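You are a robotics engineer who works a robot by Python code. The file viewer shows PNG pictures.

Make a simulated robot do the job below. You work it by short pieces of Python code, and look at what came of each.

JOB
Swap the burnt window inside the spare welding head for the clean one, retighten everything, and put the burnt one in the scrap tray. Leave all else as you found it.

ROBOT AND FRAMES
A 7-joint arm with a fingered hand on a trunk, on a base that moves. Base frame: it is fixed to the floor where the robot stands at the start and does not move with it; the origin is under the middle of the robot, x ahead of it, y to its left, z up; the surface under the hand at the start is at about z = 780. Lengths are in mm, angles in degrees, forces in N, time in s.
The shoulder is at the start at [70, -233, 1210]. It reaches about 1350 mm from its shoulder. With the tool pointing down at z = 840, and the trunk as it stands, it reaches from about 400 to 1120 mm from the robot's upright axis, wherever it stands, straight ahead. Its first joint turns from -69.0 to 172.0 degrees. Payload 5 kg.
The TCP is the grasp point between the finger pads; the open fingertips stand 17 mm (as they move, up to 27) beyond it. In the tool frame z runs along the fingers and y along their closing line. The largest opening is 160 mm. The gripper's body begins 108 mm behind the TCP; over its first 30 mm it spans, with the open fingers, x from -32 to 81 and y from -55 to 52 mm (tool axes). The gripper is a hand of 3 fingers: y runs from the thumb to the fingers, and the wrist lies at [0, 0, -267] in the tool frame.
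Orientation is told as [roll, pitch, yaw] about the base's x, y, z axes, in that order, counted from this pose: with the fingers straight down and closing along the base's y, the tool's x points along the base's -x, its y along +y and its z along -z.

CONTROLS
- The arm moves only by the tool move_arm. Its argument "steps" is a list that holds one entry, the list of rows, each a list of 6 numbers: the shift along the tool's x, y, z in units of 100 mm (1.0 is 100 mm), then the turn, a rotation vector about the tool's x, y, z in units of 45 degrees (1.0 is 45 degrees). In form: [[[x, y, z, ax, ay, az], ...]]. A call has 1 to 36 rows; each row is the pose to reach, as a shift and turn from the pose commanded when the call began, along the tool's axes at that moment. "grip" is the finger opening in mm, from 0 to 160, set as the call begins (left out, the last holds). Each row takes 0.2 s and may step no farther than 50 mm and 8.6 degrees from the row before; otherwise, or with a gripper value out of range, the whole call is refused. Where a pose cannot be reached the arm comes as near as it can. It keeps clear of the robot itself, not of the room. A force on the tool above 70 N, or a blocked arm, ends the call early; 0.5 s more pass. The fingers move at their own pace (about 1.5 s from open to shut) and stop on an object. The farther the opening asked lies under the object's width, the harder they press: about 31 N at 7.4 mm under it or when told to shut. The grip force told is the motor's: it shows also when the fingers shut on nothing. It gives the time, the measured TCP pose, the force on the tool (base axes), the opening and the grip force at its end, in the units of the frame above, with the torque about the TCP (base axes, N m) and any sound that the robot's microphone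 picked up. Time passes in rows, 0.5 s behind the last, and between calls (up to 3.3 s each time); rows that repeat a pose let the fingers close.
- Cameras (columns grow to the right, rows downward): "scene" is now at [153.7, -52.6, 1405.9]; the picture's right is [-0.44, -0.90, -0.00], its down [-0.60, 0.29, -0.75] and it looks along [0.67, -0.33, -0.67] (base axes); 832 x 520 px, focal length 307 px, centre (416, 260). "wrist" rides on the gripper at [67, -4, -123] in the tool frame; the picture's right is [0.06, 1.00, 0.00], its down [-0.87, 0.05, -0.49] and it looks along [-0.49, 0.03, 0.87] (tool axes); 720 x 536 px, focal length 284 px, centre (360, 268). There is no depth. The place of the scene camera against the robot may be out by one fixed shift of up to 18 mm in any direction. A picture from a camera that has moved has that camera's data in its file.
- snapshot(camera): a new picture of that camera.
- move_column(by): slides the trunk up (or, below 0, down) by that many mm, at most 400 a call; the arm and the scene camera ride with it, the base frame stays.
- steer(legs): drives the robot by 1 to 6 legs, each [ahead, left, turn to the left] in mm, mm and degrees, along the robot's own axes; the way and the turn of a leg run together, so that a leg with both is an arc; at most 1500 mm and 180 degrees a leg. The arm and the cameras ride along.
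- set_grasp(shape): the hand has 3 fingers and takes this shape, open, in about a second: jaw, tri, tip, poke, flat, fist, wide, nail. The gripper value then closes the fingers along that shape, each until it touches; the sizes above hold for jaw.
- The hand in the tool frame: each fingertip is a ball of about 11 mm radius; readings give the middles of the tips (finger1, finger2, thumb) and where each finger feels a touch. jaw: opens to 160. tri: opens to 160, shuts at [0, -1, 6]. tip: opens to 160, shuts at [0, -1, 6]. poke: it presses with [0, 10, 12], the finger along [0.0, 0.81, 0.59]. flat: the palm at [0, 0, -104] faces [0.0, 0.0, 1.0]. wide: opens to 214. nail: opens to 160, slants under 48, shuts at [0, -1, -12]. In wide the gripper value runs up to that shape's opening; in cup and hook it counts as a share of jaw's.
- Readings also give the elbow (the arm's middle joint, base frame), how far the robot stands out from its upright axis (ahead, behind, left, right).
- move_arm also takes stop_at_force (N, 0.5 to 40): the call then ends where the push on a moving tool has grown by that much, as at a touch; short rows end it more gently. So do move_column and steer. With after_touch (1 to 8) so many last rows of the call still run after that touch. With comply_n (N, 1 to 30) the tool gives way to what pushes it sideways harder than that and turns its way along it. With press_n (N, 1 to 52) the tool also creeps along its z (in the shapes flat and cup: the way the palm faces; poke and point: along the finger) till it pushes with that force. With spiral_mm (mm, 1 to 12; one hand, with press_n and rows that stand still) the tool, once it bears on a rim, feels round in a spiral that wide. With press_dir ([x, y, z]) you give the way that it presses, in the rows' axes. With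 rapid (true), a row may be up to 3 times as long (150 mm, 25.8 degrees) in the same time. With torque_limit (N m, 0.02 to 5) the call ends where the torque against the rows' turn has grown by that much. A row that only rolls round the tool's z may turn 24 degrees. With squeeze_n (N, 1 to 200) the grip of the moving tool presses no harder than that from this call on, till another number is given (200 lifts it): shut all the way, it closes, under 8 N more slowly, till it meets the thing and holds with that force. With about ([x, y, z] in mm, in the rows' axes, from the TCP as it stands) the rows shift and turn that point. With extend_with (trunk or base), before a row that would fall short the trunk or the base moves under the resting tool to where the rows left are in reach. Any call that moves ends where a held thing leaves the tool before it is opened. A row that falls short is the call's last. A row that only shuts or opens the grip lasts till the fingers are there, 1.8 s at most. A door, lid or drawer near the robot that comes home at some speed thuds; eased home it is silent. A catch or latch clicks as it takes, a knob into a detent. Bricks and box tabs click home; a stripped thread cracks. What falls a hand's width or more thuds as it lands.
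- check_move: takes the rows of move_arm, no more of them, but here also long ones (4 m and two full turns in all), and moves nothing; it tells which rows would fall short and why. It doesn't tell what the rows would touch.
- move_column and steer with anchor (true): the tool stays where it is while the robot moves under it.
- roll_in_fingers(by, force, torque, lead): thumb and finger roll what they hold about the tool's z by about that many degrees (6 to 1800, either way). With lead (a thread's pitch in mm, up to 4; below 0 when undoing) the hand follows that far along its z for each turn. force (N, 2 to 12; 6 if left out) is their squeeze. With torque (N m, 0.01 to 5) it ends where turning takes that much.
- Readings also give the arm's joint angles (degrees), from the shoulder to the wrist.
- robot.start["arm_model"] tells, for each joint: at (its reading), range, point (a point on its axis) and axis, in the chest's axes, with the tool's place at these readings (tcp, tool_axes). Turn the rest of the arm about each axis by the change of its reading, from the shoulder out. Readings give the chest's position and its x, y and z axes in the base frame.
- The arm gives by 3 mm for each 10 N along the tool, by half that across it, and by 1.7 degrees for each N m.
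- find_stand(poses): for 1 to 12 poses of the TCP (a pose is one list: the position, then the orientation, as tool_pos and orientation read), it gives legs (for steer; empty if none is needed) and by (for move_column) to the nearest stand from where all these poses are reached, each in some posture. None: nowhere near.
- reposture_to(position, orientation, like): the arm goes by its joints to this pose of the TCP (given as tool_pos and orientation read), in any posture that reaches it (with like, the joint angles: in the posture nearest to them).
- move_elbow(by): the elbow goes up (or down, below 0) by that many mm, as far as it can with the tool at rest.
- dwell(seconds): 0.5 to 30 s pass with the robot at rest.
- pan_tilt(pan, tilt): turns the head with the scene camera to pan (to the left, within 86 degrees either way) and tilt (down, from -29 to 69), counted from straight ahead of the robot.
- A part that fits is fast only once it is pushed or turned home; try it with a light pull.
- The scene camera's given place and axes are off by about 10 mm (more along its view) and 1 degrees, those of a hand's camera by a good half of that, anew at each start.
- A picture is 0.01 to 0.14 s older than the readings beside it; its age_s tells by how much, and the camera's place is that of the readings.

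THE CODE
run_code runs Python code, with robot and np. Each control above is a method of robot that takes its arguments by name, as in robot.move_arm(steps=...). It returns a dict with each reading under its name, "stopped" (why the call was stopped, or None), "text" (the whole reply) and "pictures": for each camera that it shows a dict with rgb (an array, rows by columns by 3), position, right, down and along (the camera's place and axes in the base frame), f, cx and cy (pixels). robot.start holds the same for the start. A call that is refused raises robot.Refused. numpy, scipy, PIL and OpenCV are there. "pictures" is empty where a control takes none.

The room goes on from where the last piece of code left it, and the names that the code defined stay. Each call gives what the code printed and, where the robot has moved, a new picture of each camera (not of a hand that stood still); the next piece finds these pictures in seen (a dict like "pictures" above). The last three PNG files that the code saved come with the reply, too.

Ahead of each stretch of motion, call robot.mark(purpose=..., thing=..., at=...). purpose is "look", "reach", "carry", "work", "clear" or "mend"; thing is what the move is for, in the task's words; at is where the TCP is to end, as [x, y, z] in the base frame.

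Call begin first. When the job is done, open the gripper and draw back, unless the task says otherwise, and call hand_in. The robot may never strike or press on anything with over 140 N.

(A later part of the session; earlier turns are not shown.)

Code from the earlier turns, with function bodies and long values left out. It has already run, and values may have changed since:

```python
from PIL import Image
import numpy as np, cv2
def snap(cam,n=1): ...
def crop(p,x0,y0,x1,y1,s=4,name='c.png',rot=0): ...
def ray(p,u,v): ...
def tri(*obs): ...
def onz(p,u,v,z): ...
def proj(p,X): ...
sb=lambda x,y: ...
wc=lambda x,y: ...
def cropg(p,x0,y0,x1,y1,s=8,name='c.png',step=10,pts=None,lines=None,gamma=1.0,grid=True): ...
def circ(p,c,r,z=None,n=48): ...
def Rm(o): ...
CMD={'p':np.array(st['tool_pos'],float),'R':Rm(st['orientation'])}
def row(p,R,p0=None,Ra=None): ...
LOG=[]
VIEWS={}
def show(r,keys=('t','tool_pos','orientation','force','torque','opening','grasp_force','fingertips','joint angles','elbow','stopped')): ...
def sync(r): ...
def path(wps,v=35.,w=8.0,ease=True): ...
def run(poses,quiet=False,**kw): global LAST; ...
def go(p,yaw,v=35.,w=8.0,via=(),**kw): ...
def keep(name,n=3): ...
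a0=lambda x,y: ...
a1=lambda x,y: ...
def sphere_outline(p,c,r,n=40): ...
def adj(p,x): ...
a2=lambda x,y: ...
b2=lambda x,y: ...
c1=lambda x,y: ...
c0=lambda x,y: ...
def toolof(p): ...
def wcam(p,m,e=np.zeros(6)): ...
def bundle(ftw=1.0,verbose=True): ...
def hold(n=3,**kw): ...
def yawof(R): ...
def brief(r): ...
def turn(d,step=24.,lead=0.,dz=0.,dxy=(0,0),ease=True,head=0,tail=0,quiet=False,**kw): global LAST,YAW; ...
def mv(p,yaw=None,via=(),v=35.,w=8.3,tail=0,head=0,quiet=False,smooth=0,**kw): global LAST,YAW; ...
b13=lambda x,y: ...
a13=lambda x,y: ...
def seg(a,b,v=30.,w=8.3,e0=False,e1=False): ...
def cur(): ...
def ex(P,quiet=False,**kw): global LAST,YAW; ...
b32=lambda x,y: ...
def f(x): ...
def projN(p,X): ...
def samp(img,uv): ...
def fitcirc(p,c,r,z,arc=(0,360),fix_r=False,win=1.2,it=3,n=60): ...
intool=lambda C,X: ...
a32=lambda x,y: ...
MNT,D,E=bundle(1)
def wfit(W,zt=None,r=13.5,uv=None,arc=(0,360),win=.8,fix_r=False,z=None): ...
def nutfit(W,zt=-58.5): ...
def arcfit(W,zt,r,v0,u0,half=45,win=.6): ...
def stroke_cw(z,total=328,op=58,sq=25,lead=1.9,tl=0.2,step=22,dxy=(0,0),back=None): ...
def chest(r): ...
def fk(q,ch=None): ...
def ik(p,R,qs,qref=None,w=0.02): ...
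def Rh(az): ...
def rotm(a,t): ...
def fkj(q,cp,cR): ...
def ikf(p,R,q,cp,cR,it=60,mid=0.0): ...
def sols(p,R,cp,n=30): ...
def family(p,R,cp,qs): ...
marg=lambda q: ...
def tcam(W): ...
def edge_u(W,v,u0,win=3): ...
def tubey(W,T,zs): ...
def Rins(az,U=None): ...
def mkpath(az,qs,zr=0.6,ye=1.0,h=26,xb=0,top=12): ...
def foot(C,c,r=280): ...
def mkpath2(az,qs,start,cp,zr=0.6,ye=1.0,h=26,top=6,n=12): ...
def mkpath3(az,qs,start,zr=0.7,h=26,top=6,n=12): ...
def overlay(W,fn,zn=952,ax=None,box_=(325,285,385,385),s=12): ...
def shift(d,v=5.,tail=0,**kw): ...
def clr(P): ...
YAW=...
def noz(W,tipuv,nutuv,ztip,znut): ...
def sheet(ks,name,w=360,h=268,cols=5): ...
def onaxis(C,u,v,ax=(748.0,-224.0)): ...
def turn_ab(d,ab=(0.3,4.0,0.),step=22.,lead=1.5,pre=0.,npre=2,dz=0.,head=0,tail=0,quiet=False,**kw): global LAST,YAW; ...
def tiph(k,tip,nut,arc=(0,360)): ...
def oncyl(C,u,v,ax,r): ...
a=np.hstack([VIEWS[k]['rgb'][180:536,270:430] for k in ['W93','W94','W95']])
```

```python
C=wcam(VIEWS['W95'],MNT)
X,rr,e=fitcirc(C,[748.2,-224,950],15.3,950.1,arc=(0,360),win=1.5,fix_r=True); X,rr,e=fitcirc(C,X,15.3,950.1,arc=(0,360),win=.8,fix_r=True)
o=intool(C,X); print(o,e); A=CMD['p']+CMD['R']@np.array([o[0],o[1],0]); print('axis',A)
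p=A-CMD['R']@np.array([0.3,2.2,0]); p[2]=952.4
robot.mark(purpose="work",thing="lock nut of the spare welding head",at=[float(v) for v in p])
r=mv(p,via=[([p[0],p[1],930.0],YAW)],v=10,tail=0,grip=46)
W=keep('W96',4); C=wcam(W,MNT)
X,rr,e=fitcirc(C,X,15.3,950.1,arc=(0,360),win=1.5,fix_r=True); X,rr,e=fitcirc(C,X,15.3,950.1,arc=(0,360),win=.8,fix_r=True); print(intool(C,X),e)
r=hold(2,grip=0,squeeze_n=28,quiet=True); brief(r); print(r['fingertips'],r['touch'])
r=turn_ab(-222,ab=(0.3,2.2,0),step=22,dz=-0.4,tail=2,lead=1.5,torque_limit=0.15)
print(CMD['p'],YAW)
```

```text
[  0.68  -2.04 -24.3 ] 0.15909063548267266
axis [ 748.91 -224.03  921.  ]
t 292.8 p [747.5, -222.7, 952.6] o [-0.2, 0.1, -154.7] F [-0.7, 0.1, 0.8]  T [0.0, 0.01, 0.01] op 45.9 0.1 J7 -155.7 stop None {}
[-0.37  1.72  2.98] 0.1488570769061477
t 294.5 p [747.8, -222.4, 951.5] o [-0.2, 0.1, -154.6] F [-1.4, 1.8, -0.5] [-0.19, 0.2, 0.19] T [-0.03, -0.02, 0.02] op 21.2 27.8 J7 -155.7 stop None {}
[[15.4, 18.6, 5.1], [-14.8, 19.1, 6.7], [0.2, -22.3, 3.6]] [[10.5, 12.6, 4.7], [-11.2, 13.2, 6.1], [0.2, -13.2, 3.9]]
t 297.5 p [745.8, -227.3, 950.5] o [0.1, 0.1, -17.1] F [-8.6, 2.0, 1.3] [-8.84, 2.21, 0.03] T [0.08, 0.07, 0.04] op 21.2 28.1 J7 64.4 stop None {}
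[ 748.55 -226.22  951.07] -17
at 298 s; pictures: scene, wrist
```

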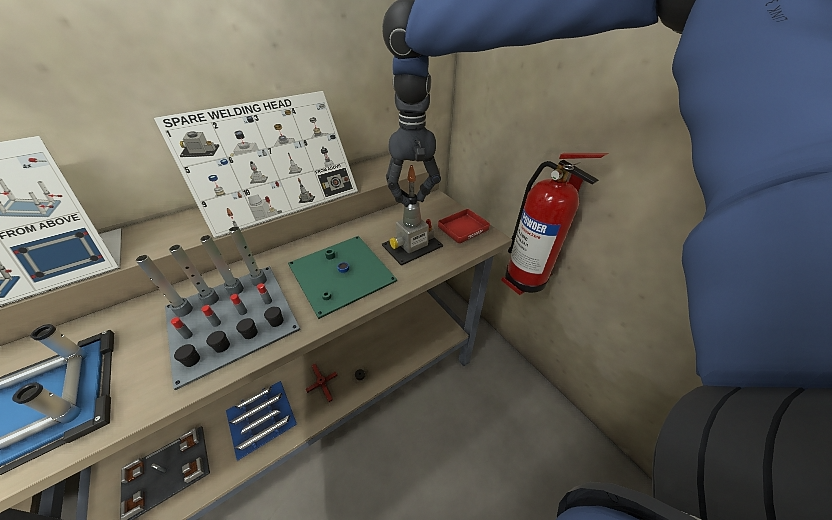

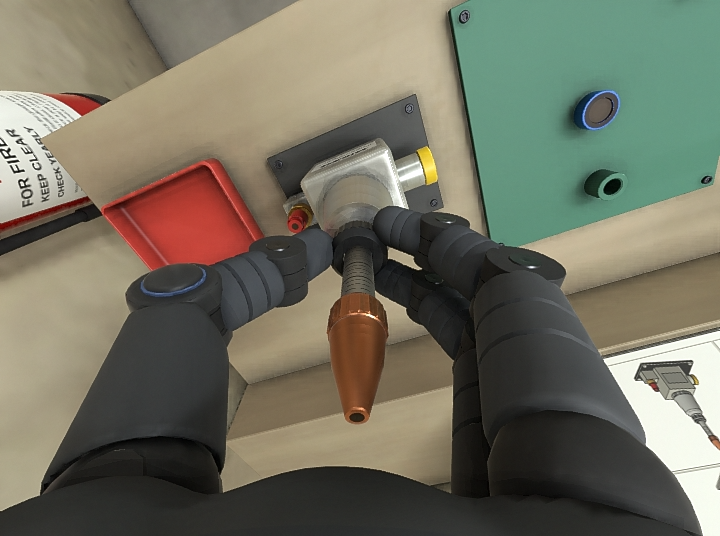

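```python
robot.mark(purpose="work",thing="lock nut of the spare welding head",at=[745.0,-224.5,951.0])
r=mv(CMD['p']+[-2.1,0.6,0],YAW-14,w=7,tail=1)
for dd in (-12,-8,-5,-4,-4,-4,-4,-4,-4):
    r=turn_ab(dd,ab=(0.3,2.2,0),step=4,tail=1,lead=1.5)
    if r['torque'][2]>0.42 or r.get('heard'): break
print(YAW,r['fingertips'],r['touch'])
```

```text
t 298.5 p [745.7, -226.0, 949.8] o [0.2, 0.2, -30.9] F [-5.8, 2.4, -1.2]  T [0.09, -0.01, 0.11] op 21.2 28.1 J7 78.8 stop None {}
t 299.8 p [745.3, -225.6, 949.8] o [0.1, 0.1, -42.9] F [-2.1, 3.1, 0.0]  T [0.1, -0.01, 0.21] op 21.1 27.8 J7 90.9 stop None {}
t 300.6 p [746.7, -225.4, 951.8] o [0.2, 0.4, -50.6] F [-1.1, 2.3, -0.6]  T [0.05, -0.06, 0.25] op 21.1 28.1 J7 98.3 stop None {}
t 301.3 p [746.7, -225.4, 951.8] o [0.2, 0.1, -55.3] F [-0.7, 1.8, -0.3]  T [0.03, -0.04, 0.29] op 21.1 27.8 J7 103.0 stop None {}
t 301.9 p [746.7, -225.3, 951.8] o [0.0, 0.2, -59.3] F [-1.0, 0.7, -0.6]  T [0.02, -0.05, 0.33] op 21.1 28.5 J7 106.8 stop None {}
t 302.5 p [746.8, -225.8, 951.8] o [0.1, 0.3, -63.2] F [-2.1, 2.6, -0.3]  T [0.07, -0.05, 0.29] op 21.0 27.4 J7 111.1 stop None {}
t 303.1 p [746.9, -225.8, 951.7] o [0.0, 0.4, -67.0] F [-2.2, -1.0, 0.3]  T [0.07, 0.0, 0.42] op 21.0 28.2 J7 114.8 stop None {}
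t 303.7 p [746.5, -224.9, 951.8] o [0.1, 0.2, -71.3] F [-2.4, 1.4, -0.1]  T [0.0, 0.0, 0.32] op 20.9 28.2 J7 119.1 stop None {}
t 304.4 p [745.3, -224.5, 950.1] o [-0.1, 0.2, -75.4] F [-0.8, 4.6, -0.3]  T [-0.02, -0.04, 0.14] op 20.6 28.5 J7 123.2 stop None {}
t 305.1 p [745.7, -223.4, 950.4] o [0.1, 0.3, -79.4] F [0.1, 8.2, -0.1]  T [-0.02, -0.03, 0.25] op 20.3 27.9 J7 127.2 stop None {}
-80 [[14.7, 16.0, 5.5], [-15.1, 20.1, 6.0], [-0.4, -22.1, 3.5]] [[8.9, 11.7, 4.6], [-11.2, 14.3, 6.2], [-1.0, -13.8, 3.6]]
at 305 s; pictures: scene, wrist
```

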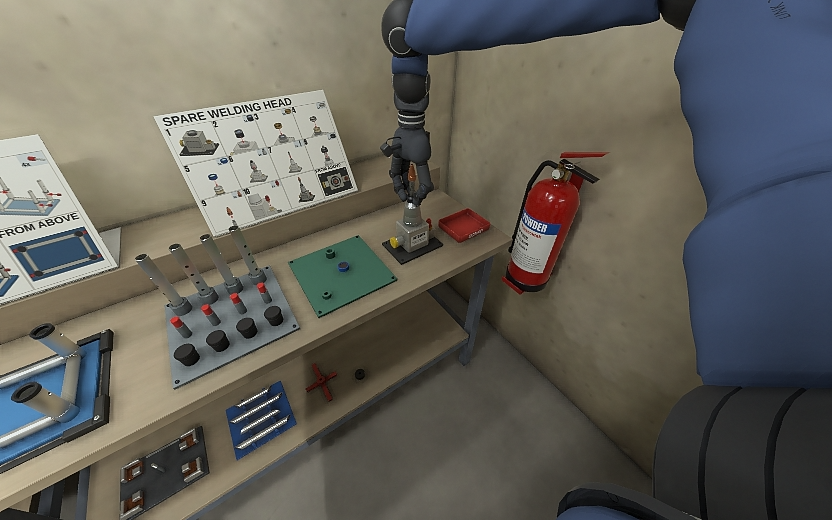

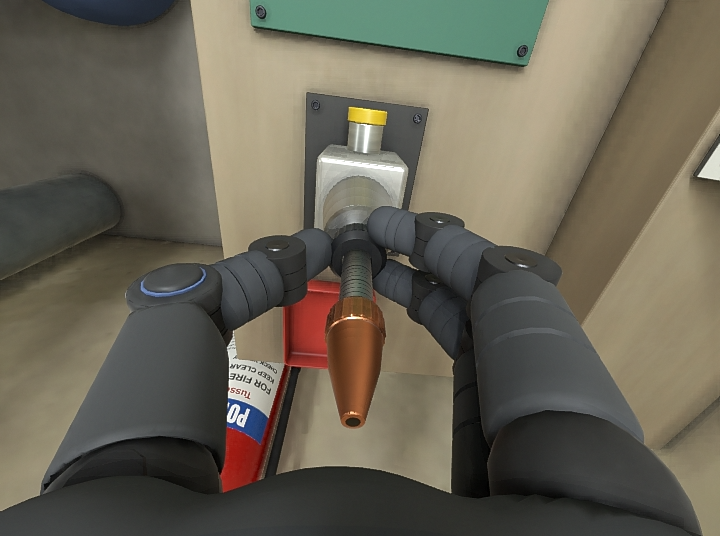

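```python
robot.mark(purpose="reach",thing="nozzle of the spare welding head",at=[746.0,-220.6,1007.2])
A=np.array([748.3,-224.0,1007.2])
r=mv([746.9,-223.8,951.5],head=1,grip=40,quiet=True)
y1=205.
p=A-Rm([0,0,y1])@np.array([0.3,4.3,0])
r=mv(p,y1,via=[([748.0,-224.0,965.0],-50)],v=10,w=8.3,quiet=True) if False else None
# rise on the axis while turning a little, then swing the rest as a pure roll
r=mv([748.3-(Rm([0,0,-20])@np.array([0.3,4.3,0]))[0],-224.0-(Rm([0,0,-20])@np.array([0.3,4.3,0]))[1],1007.2],-20,v=9,w=8.3,quiet=True)
r=turn_ab(y1-YAW,ab=(0.3,4.3,0),step=23.5,lead=0,grip=30)
W=keep('W97',4)
r=hold(2,grip=0,squeeze_n=22,quiet=True); brief(r); print(r['fingertips'],r['touch'])
W=keep('W98',4)
r=turn_ab(-24,ab=(0.3,4.3,0),pre=-3.5,step=4,tail=2,torque_limit=0.2)
W=keep('W99',4)
a=np.hstack([VIEWS[k]['rgb'][180:310,325:395] for k in ['W97','W98','W99']])
Image.fromarray((255*(a/255.)**.6).astype(np.uint8)).resize((a.shape[1]*7,a.shape[0]*7),Image.BICUBIC).save('a.png')
```

```text
t 313.1 p [747.2, -221.3, 1007.8] o [-0.2, 0.2, -154.6] F [0.6, -0.8, -0.3]  T [0.0, 0.0, -0.02] op 28.5 0.1 J7 -153.7 stop None {}
t 314.7 p [747.6, -221.6, 1007.2] o [-0.2, 0.1, -154.8] F [0.5, -0.1, 1.0] [-0.05, -0.06, 0.13] T [-0.01, -0.01, 0.0] op 8.4 22.0 J7 -153.4 stop None {}
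[[15.7, 12.6, 5.7], [-15.0, 13.1, 5.5], [0.2, -14.6, 4.4]] [[8.2, 8.9, 5.3], [-9.7, 8.7, 5.8], [0.5, -5.8, 3.3]]
t 316.9 p [748.1, -221.4, 1006.1] o [-0.2, 0.2, -178.7] F [-0.5, -2.1, 4.3] [-0.82, -0.75, 4.59] T [-0.05, 0.03, 0.04] op 8.9 22.1 J7 -132.4 stop None {}
at 317 s; pictures: scene, wrist, a.png
```

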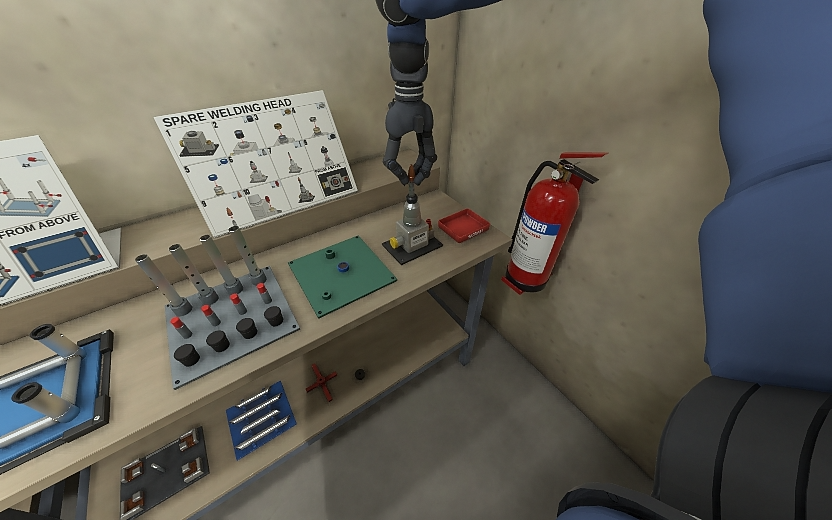

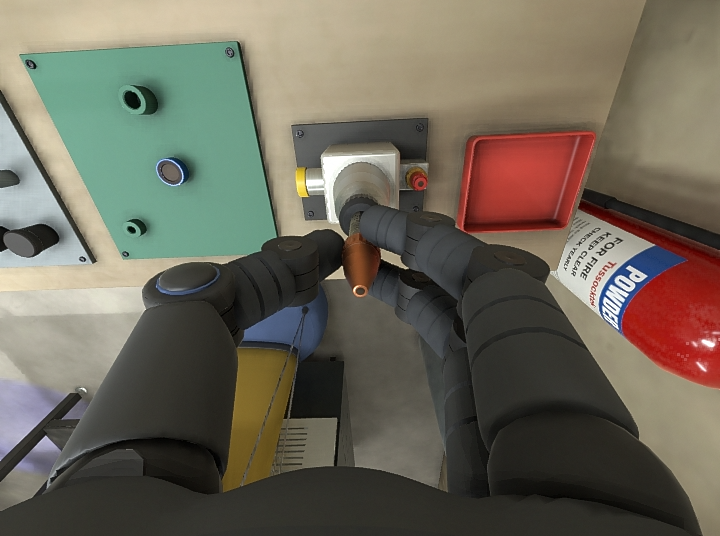

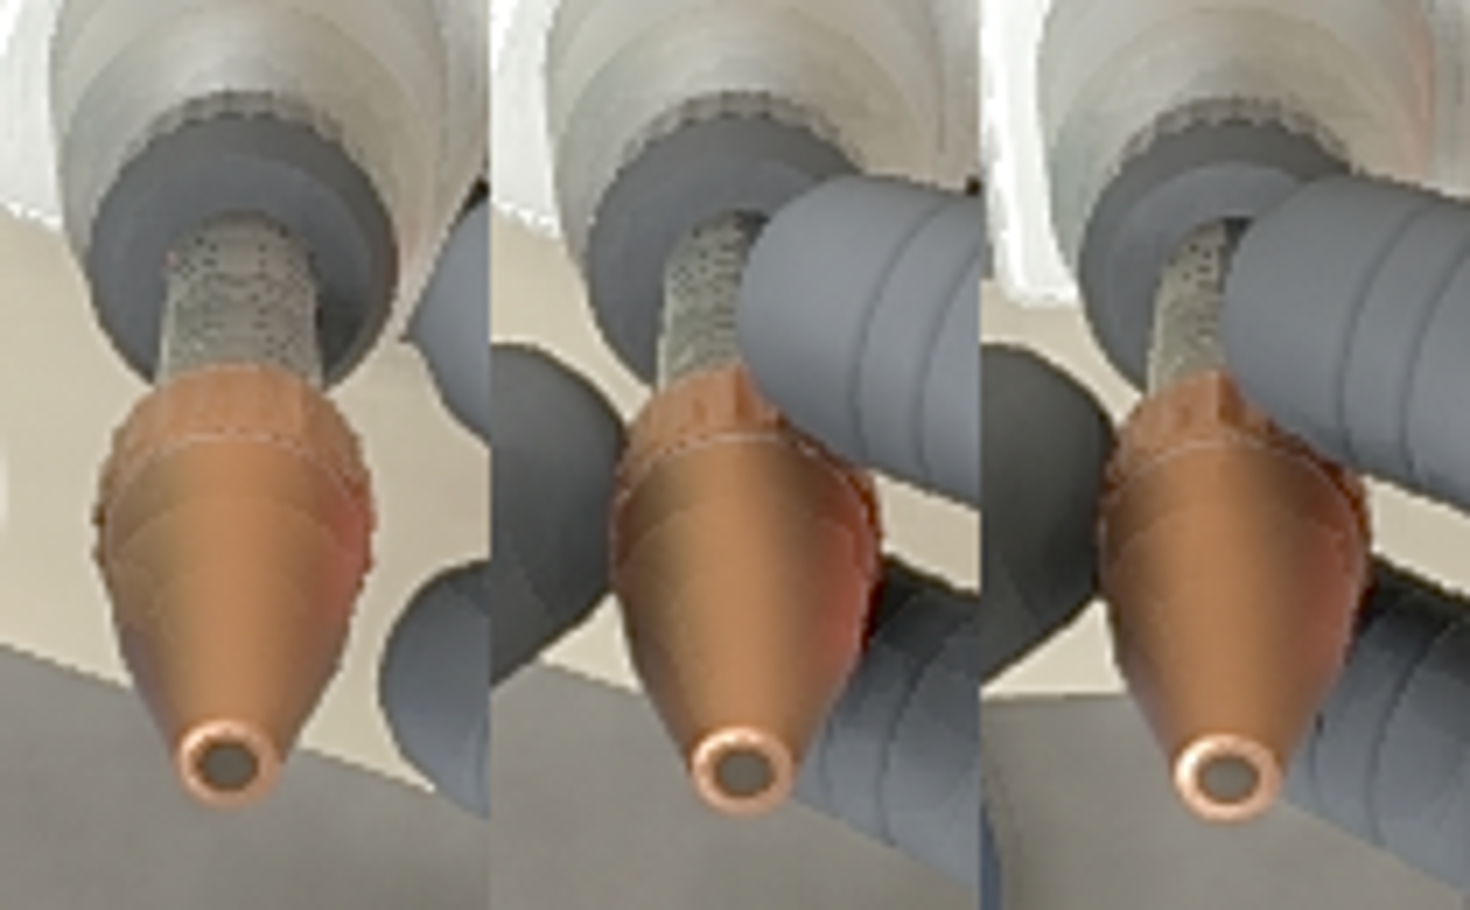

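```python
robot.mark(purpose="mend",thing="tube in the spare welding head",at=[744.6,-222.5,1004.5])
r=turn_ab(-297,ab=(0.2,4.3,0),pre=-2.5,step=11,lead=0,tail=3,torque_limit=0.12)
print(YAW,r['fingertips'],r['touch'])
W=keep('W100',4)
cropg(W,325,180,395,310,8,'a.png',step=5,gamma=0.55)
```

```text
t 323.6 p [745.3, -223.1, 1004.5] o [0.3, 0.4, -115.5] F [-1.3, 0.5, 8.5] [-0.57, 0.54, 8.1] T [-0.01, -0.07, 0.05] op 8.7 22.1 J7 163.1 stop None {}
-116.0 [[14.7, 11.9, 6.1], [-15.0, 13.1, 5.5], [0.2, -14.6, 4.4]] [[7.7, 9.3, 6.3], [-8.4, 9.6, 5.8], [0.3, -6.1, 4.0]]
at 324 s; pictures: scene, wrist, a.png
```

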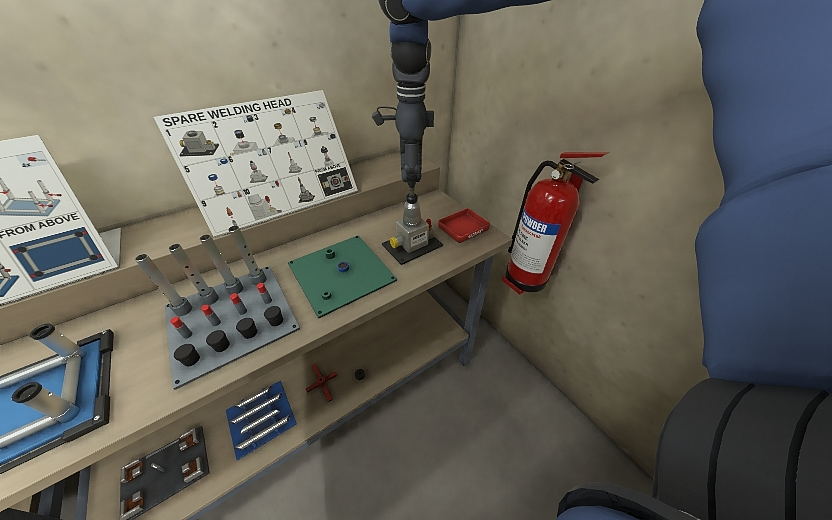

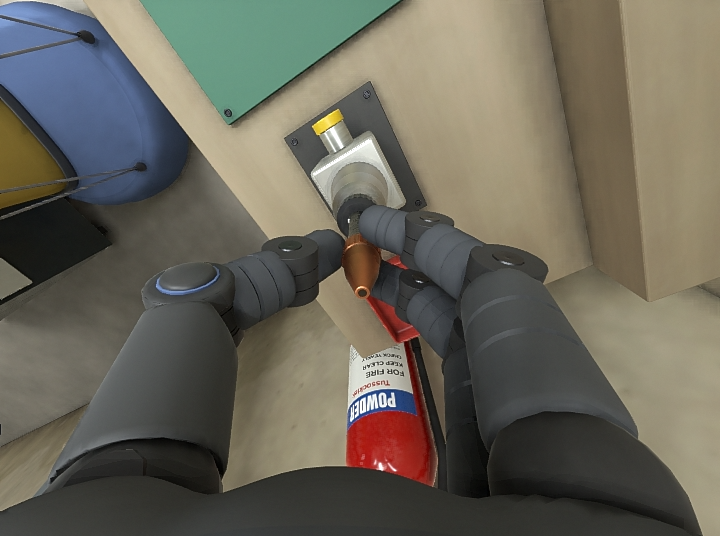

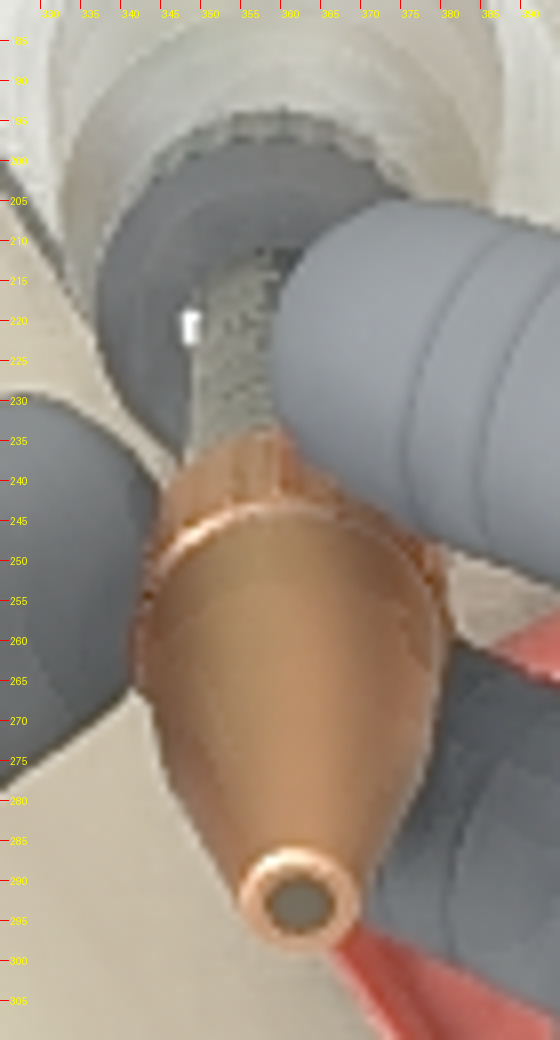

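```python
# window top: fit the ring in two views at several heights; the right height makes the centres agree with the boss centre
for k,uv in [('W32',(354.3,229.3)),('W46',(359.3,252))]:
    C=wcam(VIEWS[k],MNT)
    for z in (916,920,924,928):
        X,rr,e=fitcirc(C,onz(C,*uv,z),9.7*(C['position'][2]-z)/(C['position'][2]-921),z,win=.8)
        print(k,z,X.round(2),round(rr,2),round(e,2))
cropg(VIEWS['W28'],300,270,400,370,9,'a.png',step=10,gamma=0.45)
cropg(VIEWS['W29'],300,270,400,370,9,'b.png',step=10,gamma=0.45)
cropg(VIEWS['W55'],320,170,390,260,10,'c.png',step=10,gamma=0.45)
```

```text
W32 916 [ 750.5  -223.51  916.  ] 9.93 0.08
W32 920 [ 748.92 -223.71  920.  ] 9.69 0.08
W32 924 [ 747.33 -223.91  924.  ] 9.46 0.08
W32 928 [ 745.75 -224.11  928.  ] 9.23 0.08
W46 916 [ 751.04 -224.32  916.  ] 9.76 0.06
W46 920 [ 749.09 -224.64  920.  ] 9.48 0.06
W46 924 [ 747.13 -224.96  924.  ] 9.19 0.06
W46 928 [ 745.18 -225.28  928.  ] 8.91 0.06
at 324 s; pictures: a.png, b.png, c.png
```

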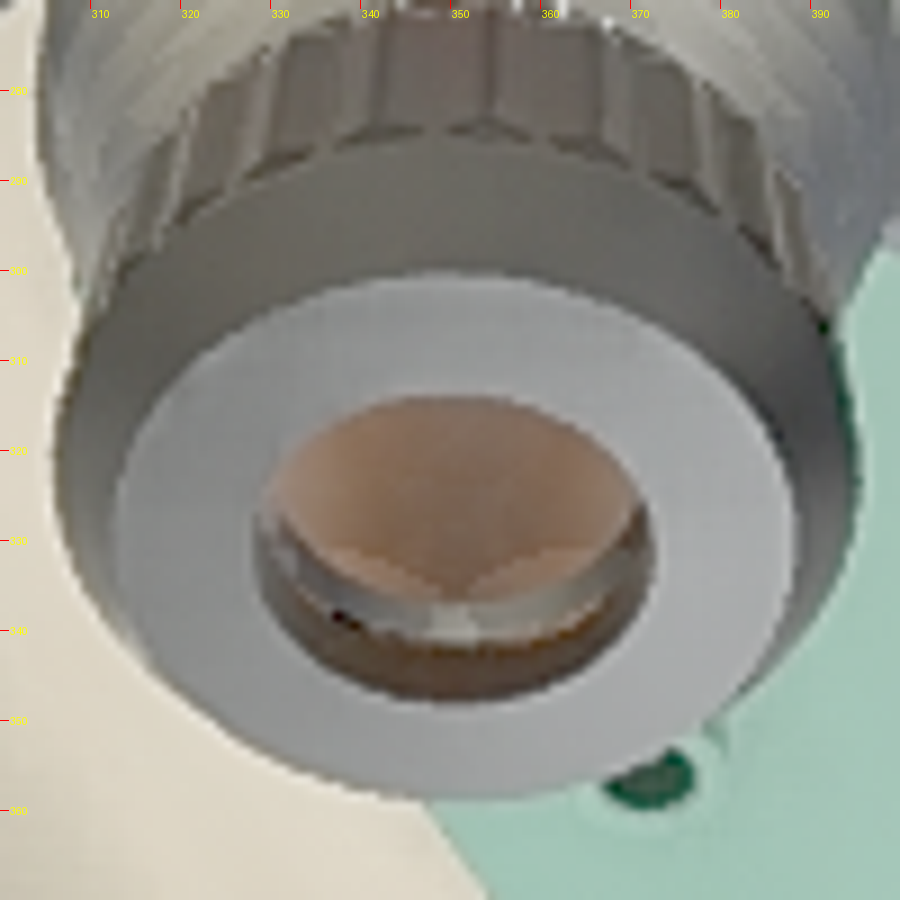

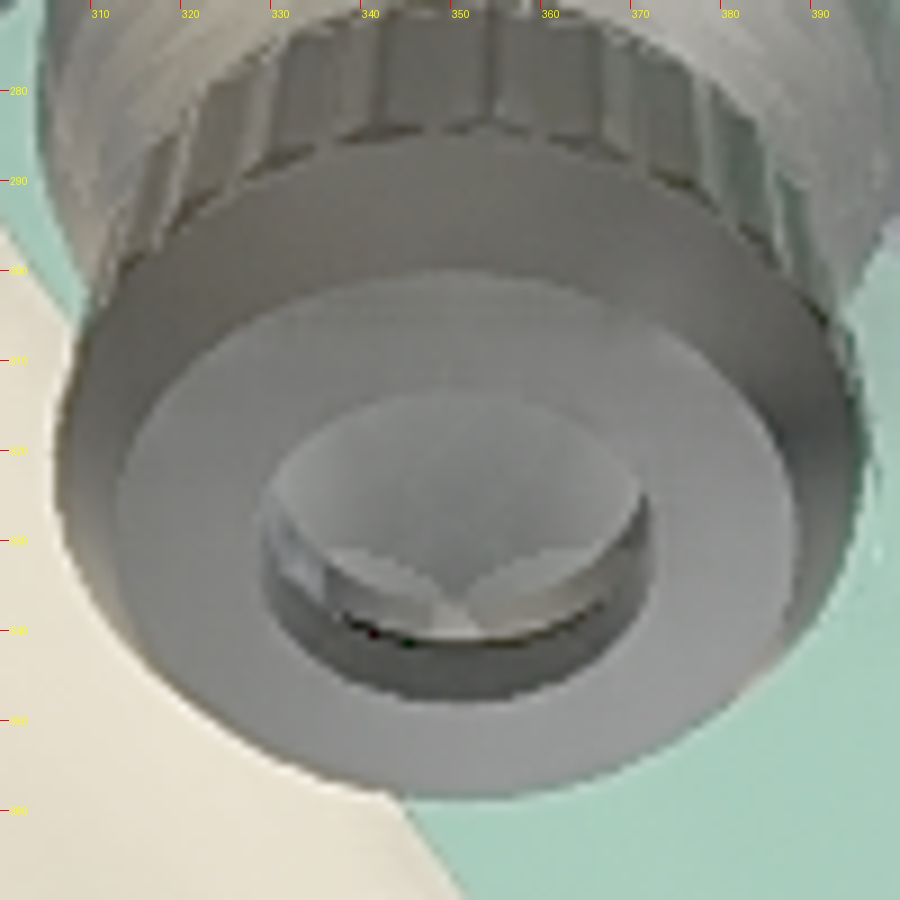

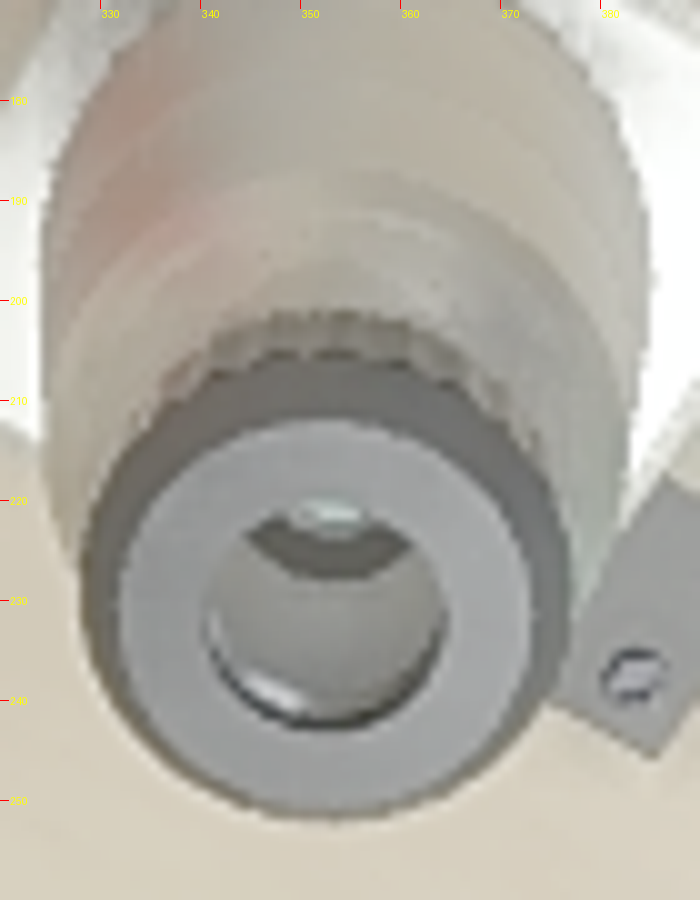

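```python
def lean(k,tip,nut,ztip=1036.6,znut=949.,arc=(0,360)):
    C=wcam(VIEWS[k],MNT)
    X,rr,e=fitcirc(C,onz(C,*nut,znut),15.3,znut,arc=arc,win=.8,fix_r=True)
    t=onz(C,*tip,ztip); return intool(C,X),intool(C,t),X,t,e
o=lean('W100',(362.3,292.7),(359.5,219)); print(o)
print(lean('W97',(357.4,289),(359.6,217.5)))
dv=(o[2]-o[3]); dv[2]=0; print(dv*0.68)
```

```text
(array([ 0.46,  3.47, 55.19]), array([  0.68,   5.01, -32.41]), array([ 748.29, -222.98,  949.  ]), array([ 749.38, -223.81, 1036.6 ]), 0.17888512053302463)
(array([-0.06,  3.64, 58.68]), array([  0.06,   3.01, -28.92]), array([ 748.7 , -222.81,  949.  ]), array([ 748.52, -222.6 , 1036.6 ]), 0.09890359676936544)
[-0.74  0.57  0.  ]
at 324 s; pictures: none, as the robot has not moved
```

```python
robot.mark(purpose="mend",thing="tube in the spare welding head",at=[743.6,-222.0,1028.5])
print(CMD['p'])
r=mv([CMD['p'][0]-0.7,CMD['p'][1]+0.55,1006.8],v=3,tail=2)
W=keep('W101',3)
r=mv([CMD['p'][0],CMD['p'][1],1028.8],v=2.5,tail=3,stop_at_force=2.0)
W=keep('W102',4)
a=np.hstack([VIEWS[k]['rgb'][180:310,325:395] for k in ['W100','W101','W102']])
Image.fromarray((255*(a/255.)**.6).astype(np.uint8)).resize((a.shape[1]*7,a.shape[0]*7),Image.BICUBIC).save('a.png')
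```

```text
[ 744.25 -222.3  1001.1 ]
t 324.7 p [745.0, -222.4, 1006.9] o [0.2, 0.3, -115.6] F [0.3, 0.0, -1.2] [0.19, -0.16, -0.57] T [-0.01, -0.03, 0.02] op 8.3 22.4 J7 163.3 stop None {}
t 327.7 p [744.3, -222.6, 1027.6] o [0.2, 0.3, -115.6] F [0.0, -0.3, -0.2] [0.27, -0.32, -0.39] T [0.02, -0.02, 0.0] op 8.3 22.1 J7 162.5 stop None {}
at 328 s; pictures: scene, wrist, a.png
```

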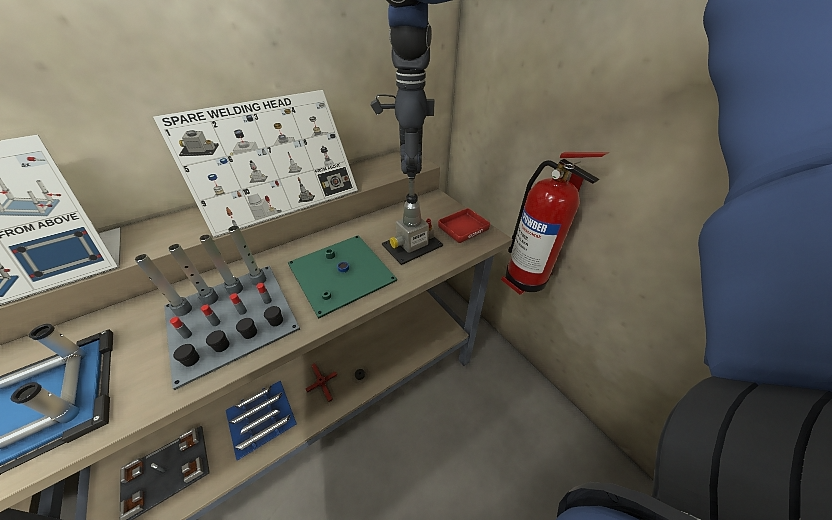

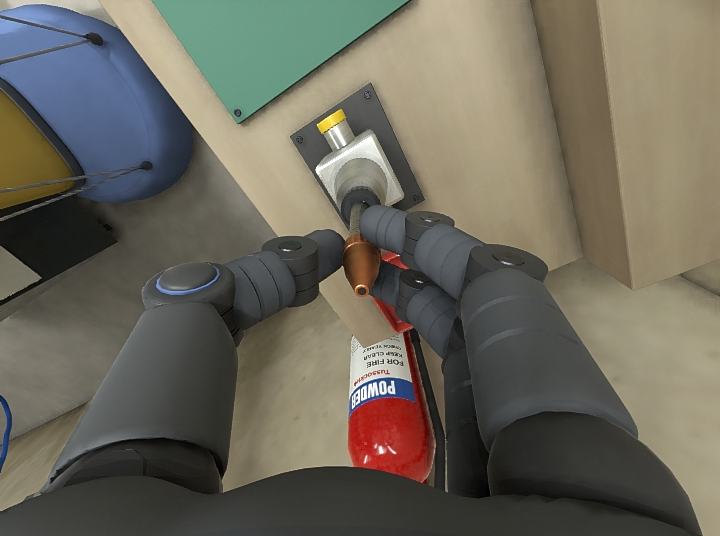

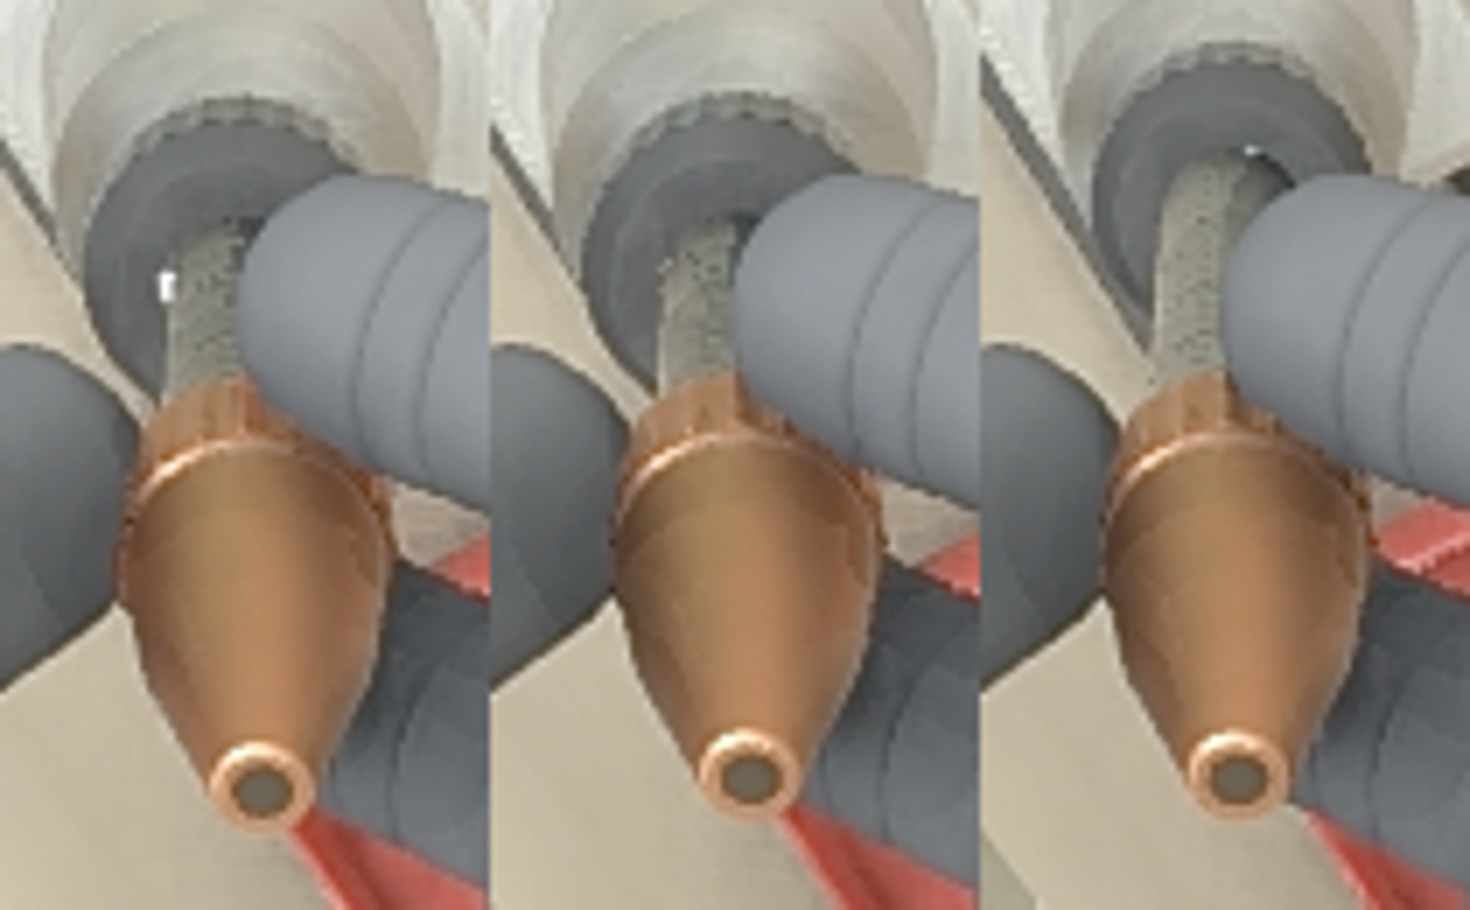

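```python
robot.mark(purpose="mend",thing="tube in the spare welding head",at=[743.6,-222.0,1005.0])
r=mv([CMD['p'][0],CMD['p'][1],1002.0],v=2.5,tail=2,stop_at_force=2.0)
W=keep('W103',4)
print(CMD['p'])
a=np.hstack([VIEWS[k]['rgb'][180:310,325:395] for k in ['W101','W102','W103']])
Image.fromarray((255*(a/255.)**.6).astype(np.uint8)).resize((a.shape[1]*7,a.shape[0]*7),Image.BICUBIC).save('a.png')
```

```text
t 330.5 p [744.1, -224.2, 1005.0] o [0.0, 0.2, -115.7] F [-0.3, 0.3, -0.1]  T [-0.03, 0.01, 0.01] op 8.0 21.6 J7 163.2 stop stopped in row 12: the force on the tool changed by as much as was asked; the commanded pose now lies on the row's line, as far along as the tool got {}
[ 743.55 -221.75 1005.  ]
at 331 s; pictures: scene, wrist, a.png
```

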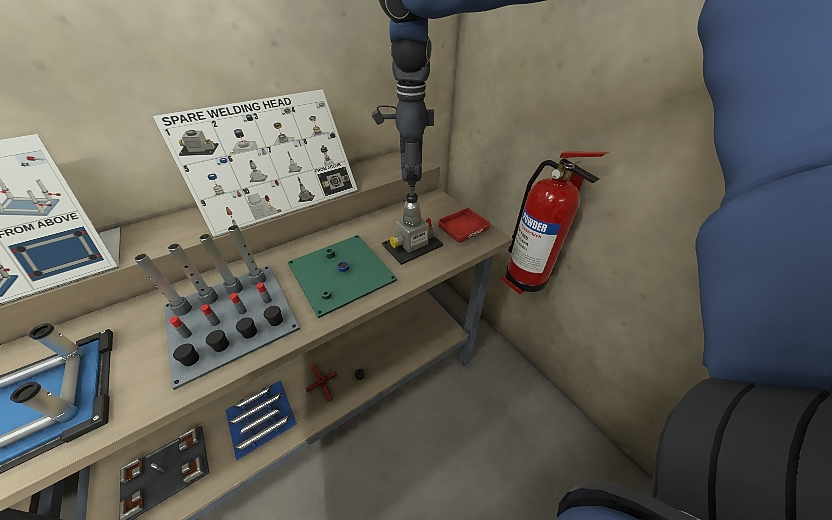

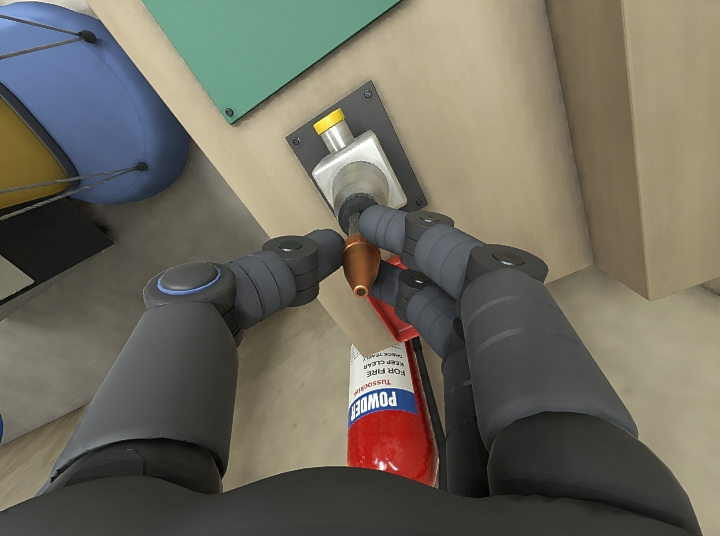

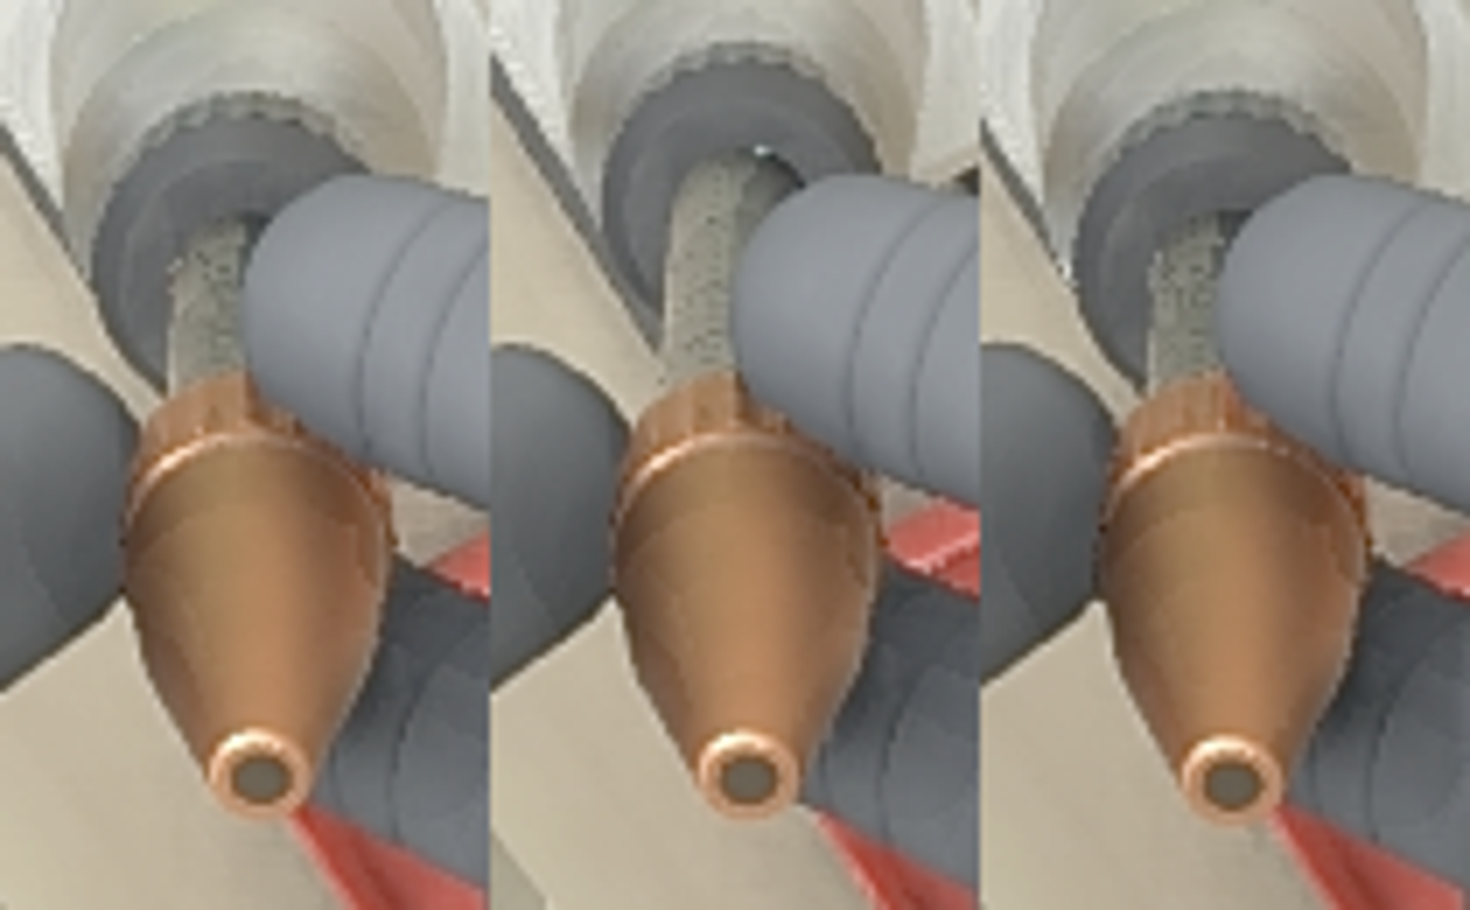

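```python
robot.mark(purpose="mend",thing="tube in the spare welding head",at=[743.8,-222.0,973.0])
r=mv([743.8,-221.95,976.0],v=9,head=2,grip=24)
W=keep('W104',4)
r=hold(2,grip=0,squeeze_n=11,quiet=True); brief(r); print(r['fingertips'],r['touch'])
W=keep('W105',3)
r=shift([0,0,-4],v=1.4,tail=2); print(r['fingertips'],r['touch'])
W=keep('W106',3)
a=np.hstack([VIEWS[k]['rgb'][190:380,315:405] for k in ['W104','W105','W106']])
Image.fromarray((255*(a/255.)**.6).astype(np.uint8)).resize((a.shape[1]*5,a.shape[0]*5),Image.BICUBIC).save('a.png')
```

```text
t 333.1 p [746.0, -223.0, 977.2] o [0.0, 0.2, -115.7] F [0.3, 0.0, -0.2]  T [0.0, 0.05, 0.0] op 25.7 0.1 J7 164.0 stop None {}
t 335.0 p [745.8, -223.5, 975.3] o [0.0, 0.2, -115.7] F [-0.1, 0.2, 0.0] [-0.2, 0.05, 0.03] T [0.0, 0.02, 0.01] op 1.4 10.5 J7 163.9 stop None {}
[[15.1, 9.2, 5.1], [-15.0, 8.2, 5.7], [0.8, -11.8, 4.4]] [[7.6, 6.1, 5.1], [-6.5, 6.2, 6.2], [0.8, -2.6, 4.6]]
t 336.2 p [743.8, -223.4, 974.2] o [0.1, 0.2, -115.7] F [-2.4, 1.3, 4.2] [-1.64, 0.42, 4.1] T [0.01, 0.0, 0.0] op 0.7 11.2 J7 164.0 stop None {'heard': 'snap'}
[[15.1, 8.4, 5.1], [-14.5, 4.9, 4.7], [0.2, -10.6, 4.4]] [[7.1, 5.4, 5.7], [-7.5, 5.8, 3.9], [0.2, -2.0, 4.4]]
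at 336 s; pictures: scene, wrist, a.png
```

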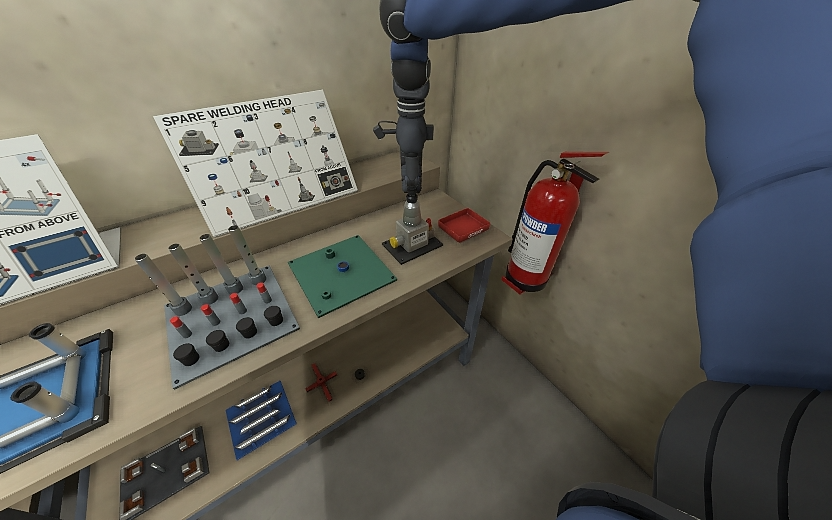

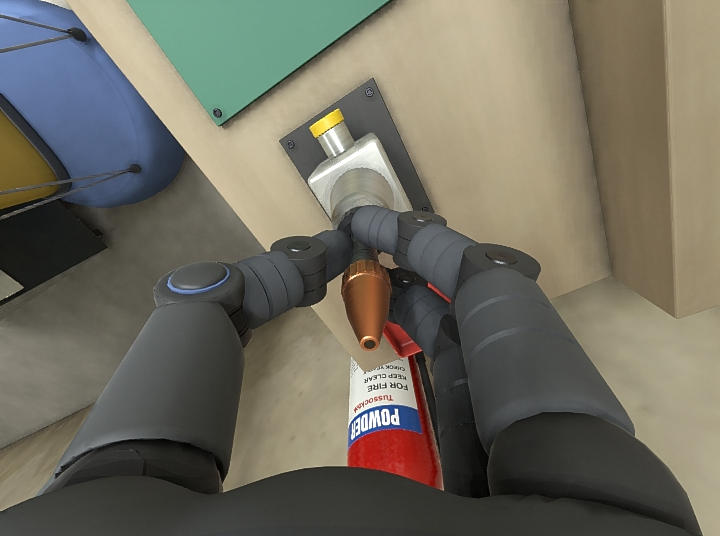

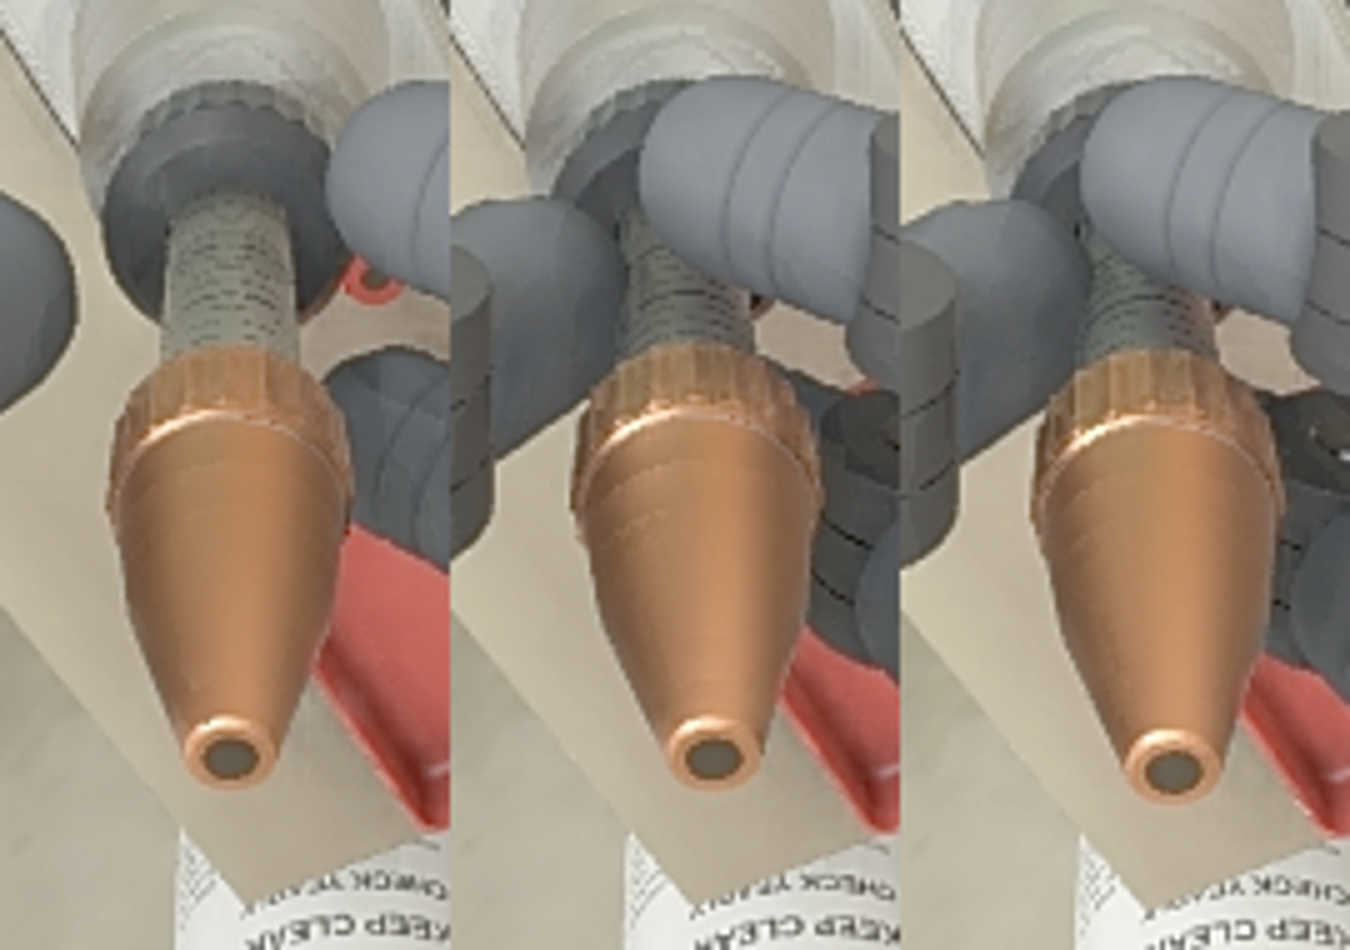

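```python
robot.mark(purpose="reach",thing="nozzle of the spare welding head",at=[747.0,-226.5,1007.0])
ab=np.array([0.3,3.5,0]); A=np.array([747.9,-223.8,1007.2])
y1=-30.
pts=[]
p1=A-Rm([0,0,y1])@ab
r=mv(p1,y1,via=[([743.8,-221.95,974.5],-116)],v=8,w=8.3,head=3,grip=30)
W=keep('W107',6)
cropg(W,325,180,395,310,8,'a.png',step=5,gamma=0.55)
```

```text
t 341.0 p [746.5, -228.2, 1007.1] o [0.3, 0.2, -29.9] F [0.1, -0.8, 0.1]  T [-0.01, -0.02, 0.01] op 31.4 0.1 J7 78.3 stop None {}
at 341 s; pictures: scene, wrist, a.png
```

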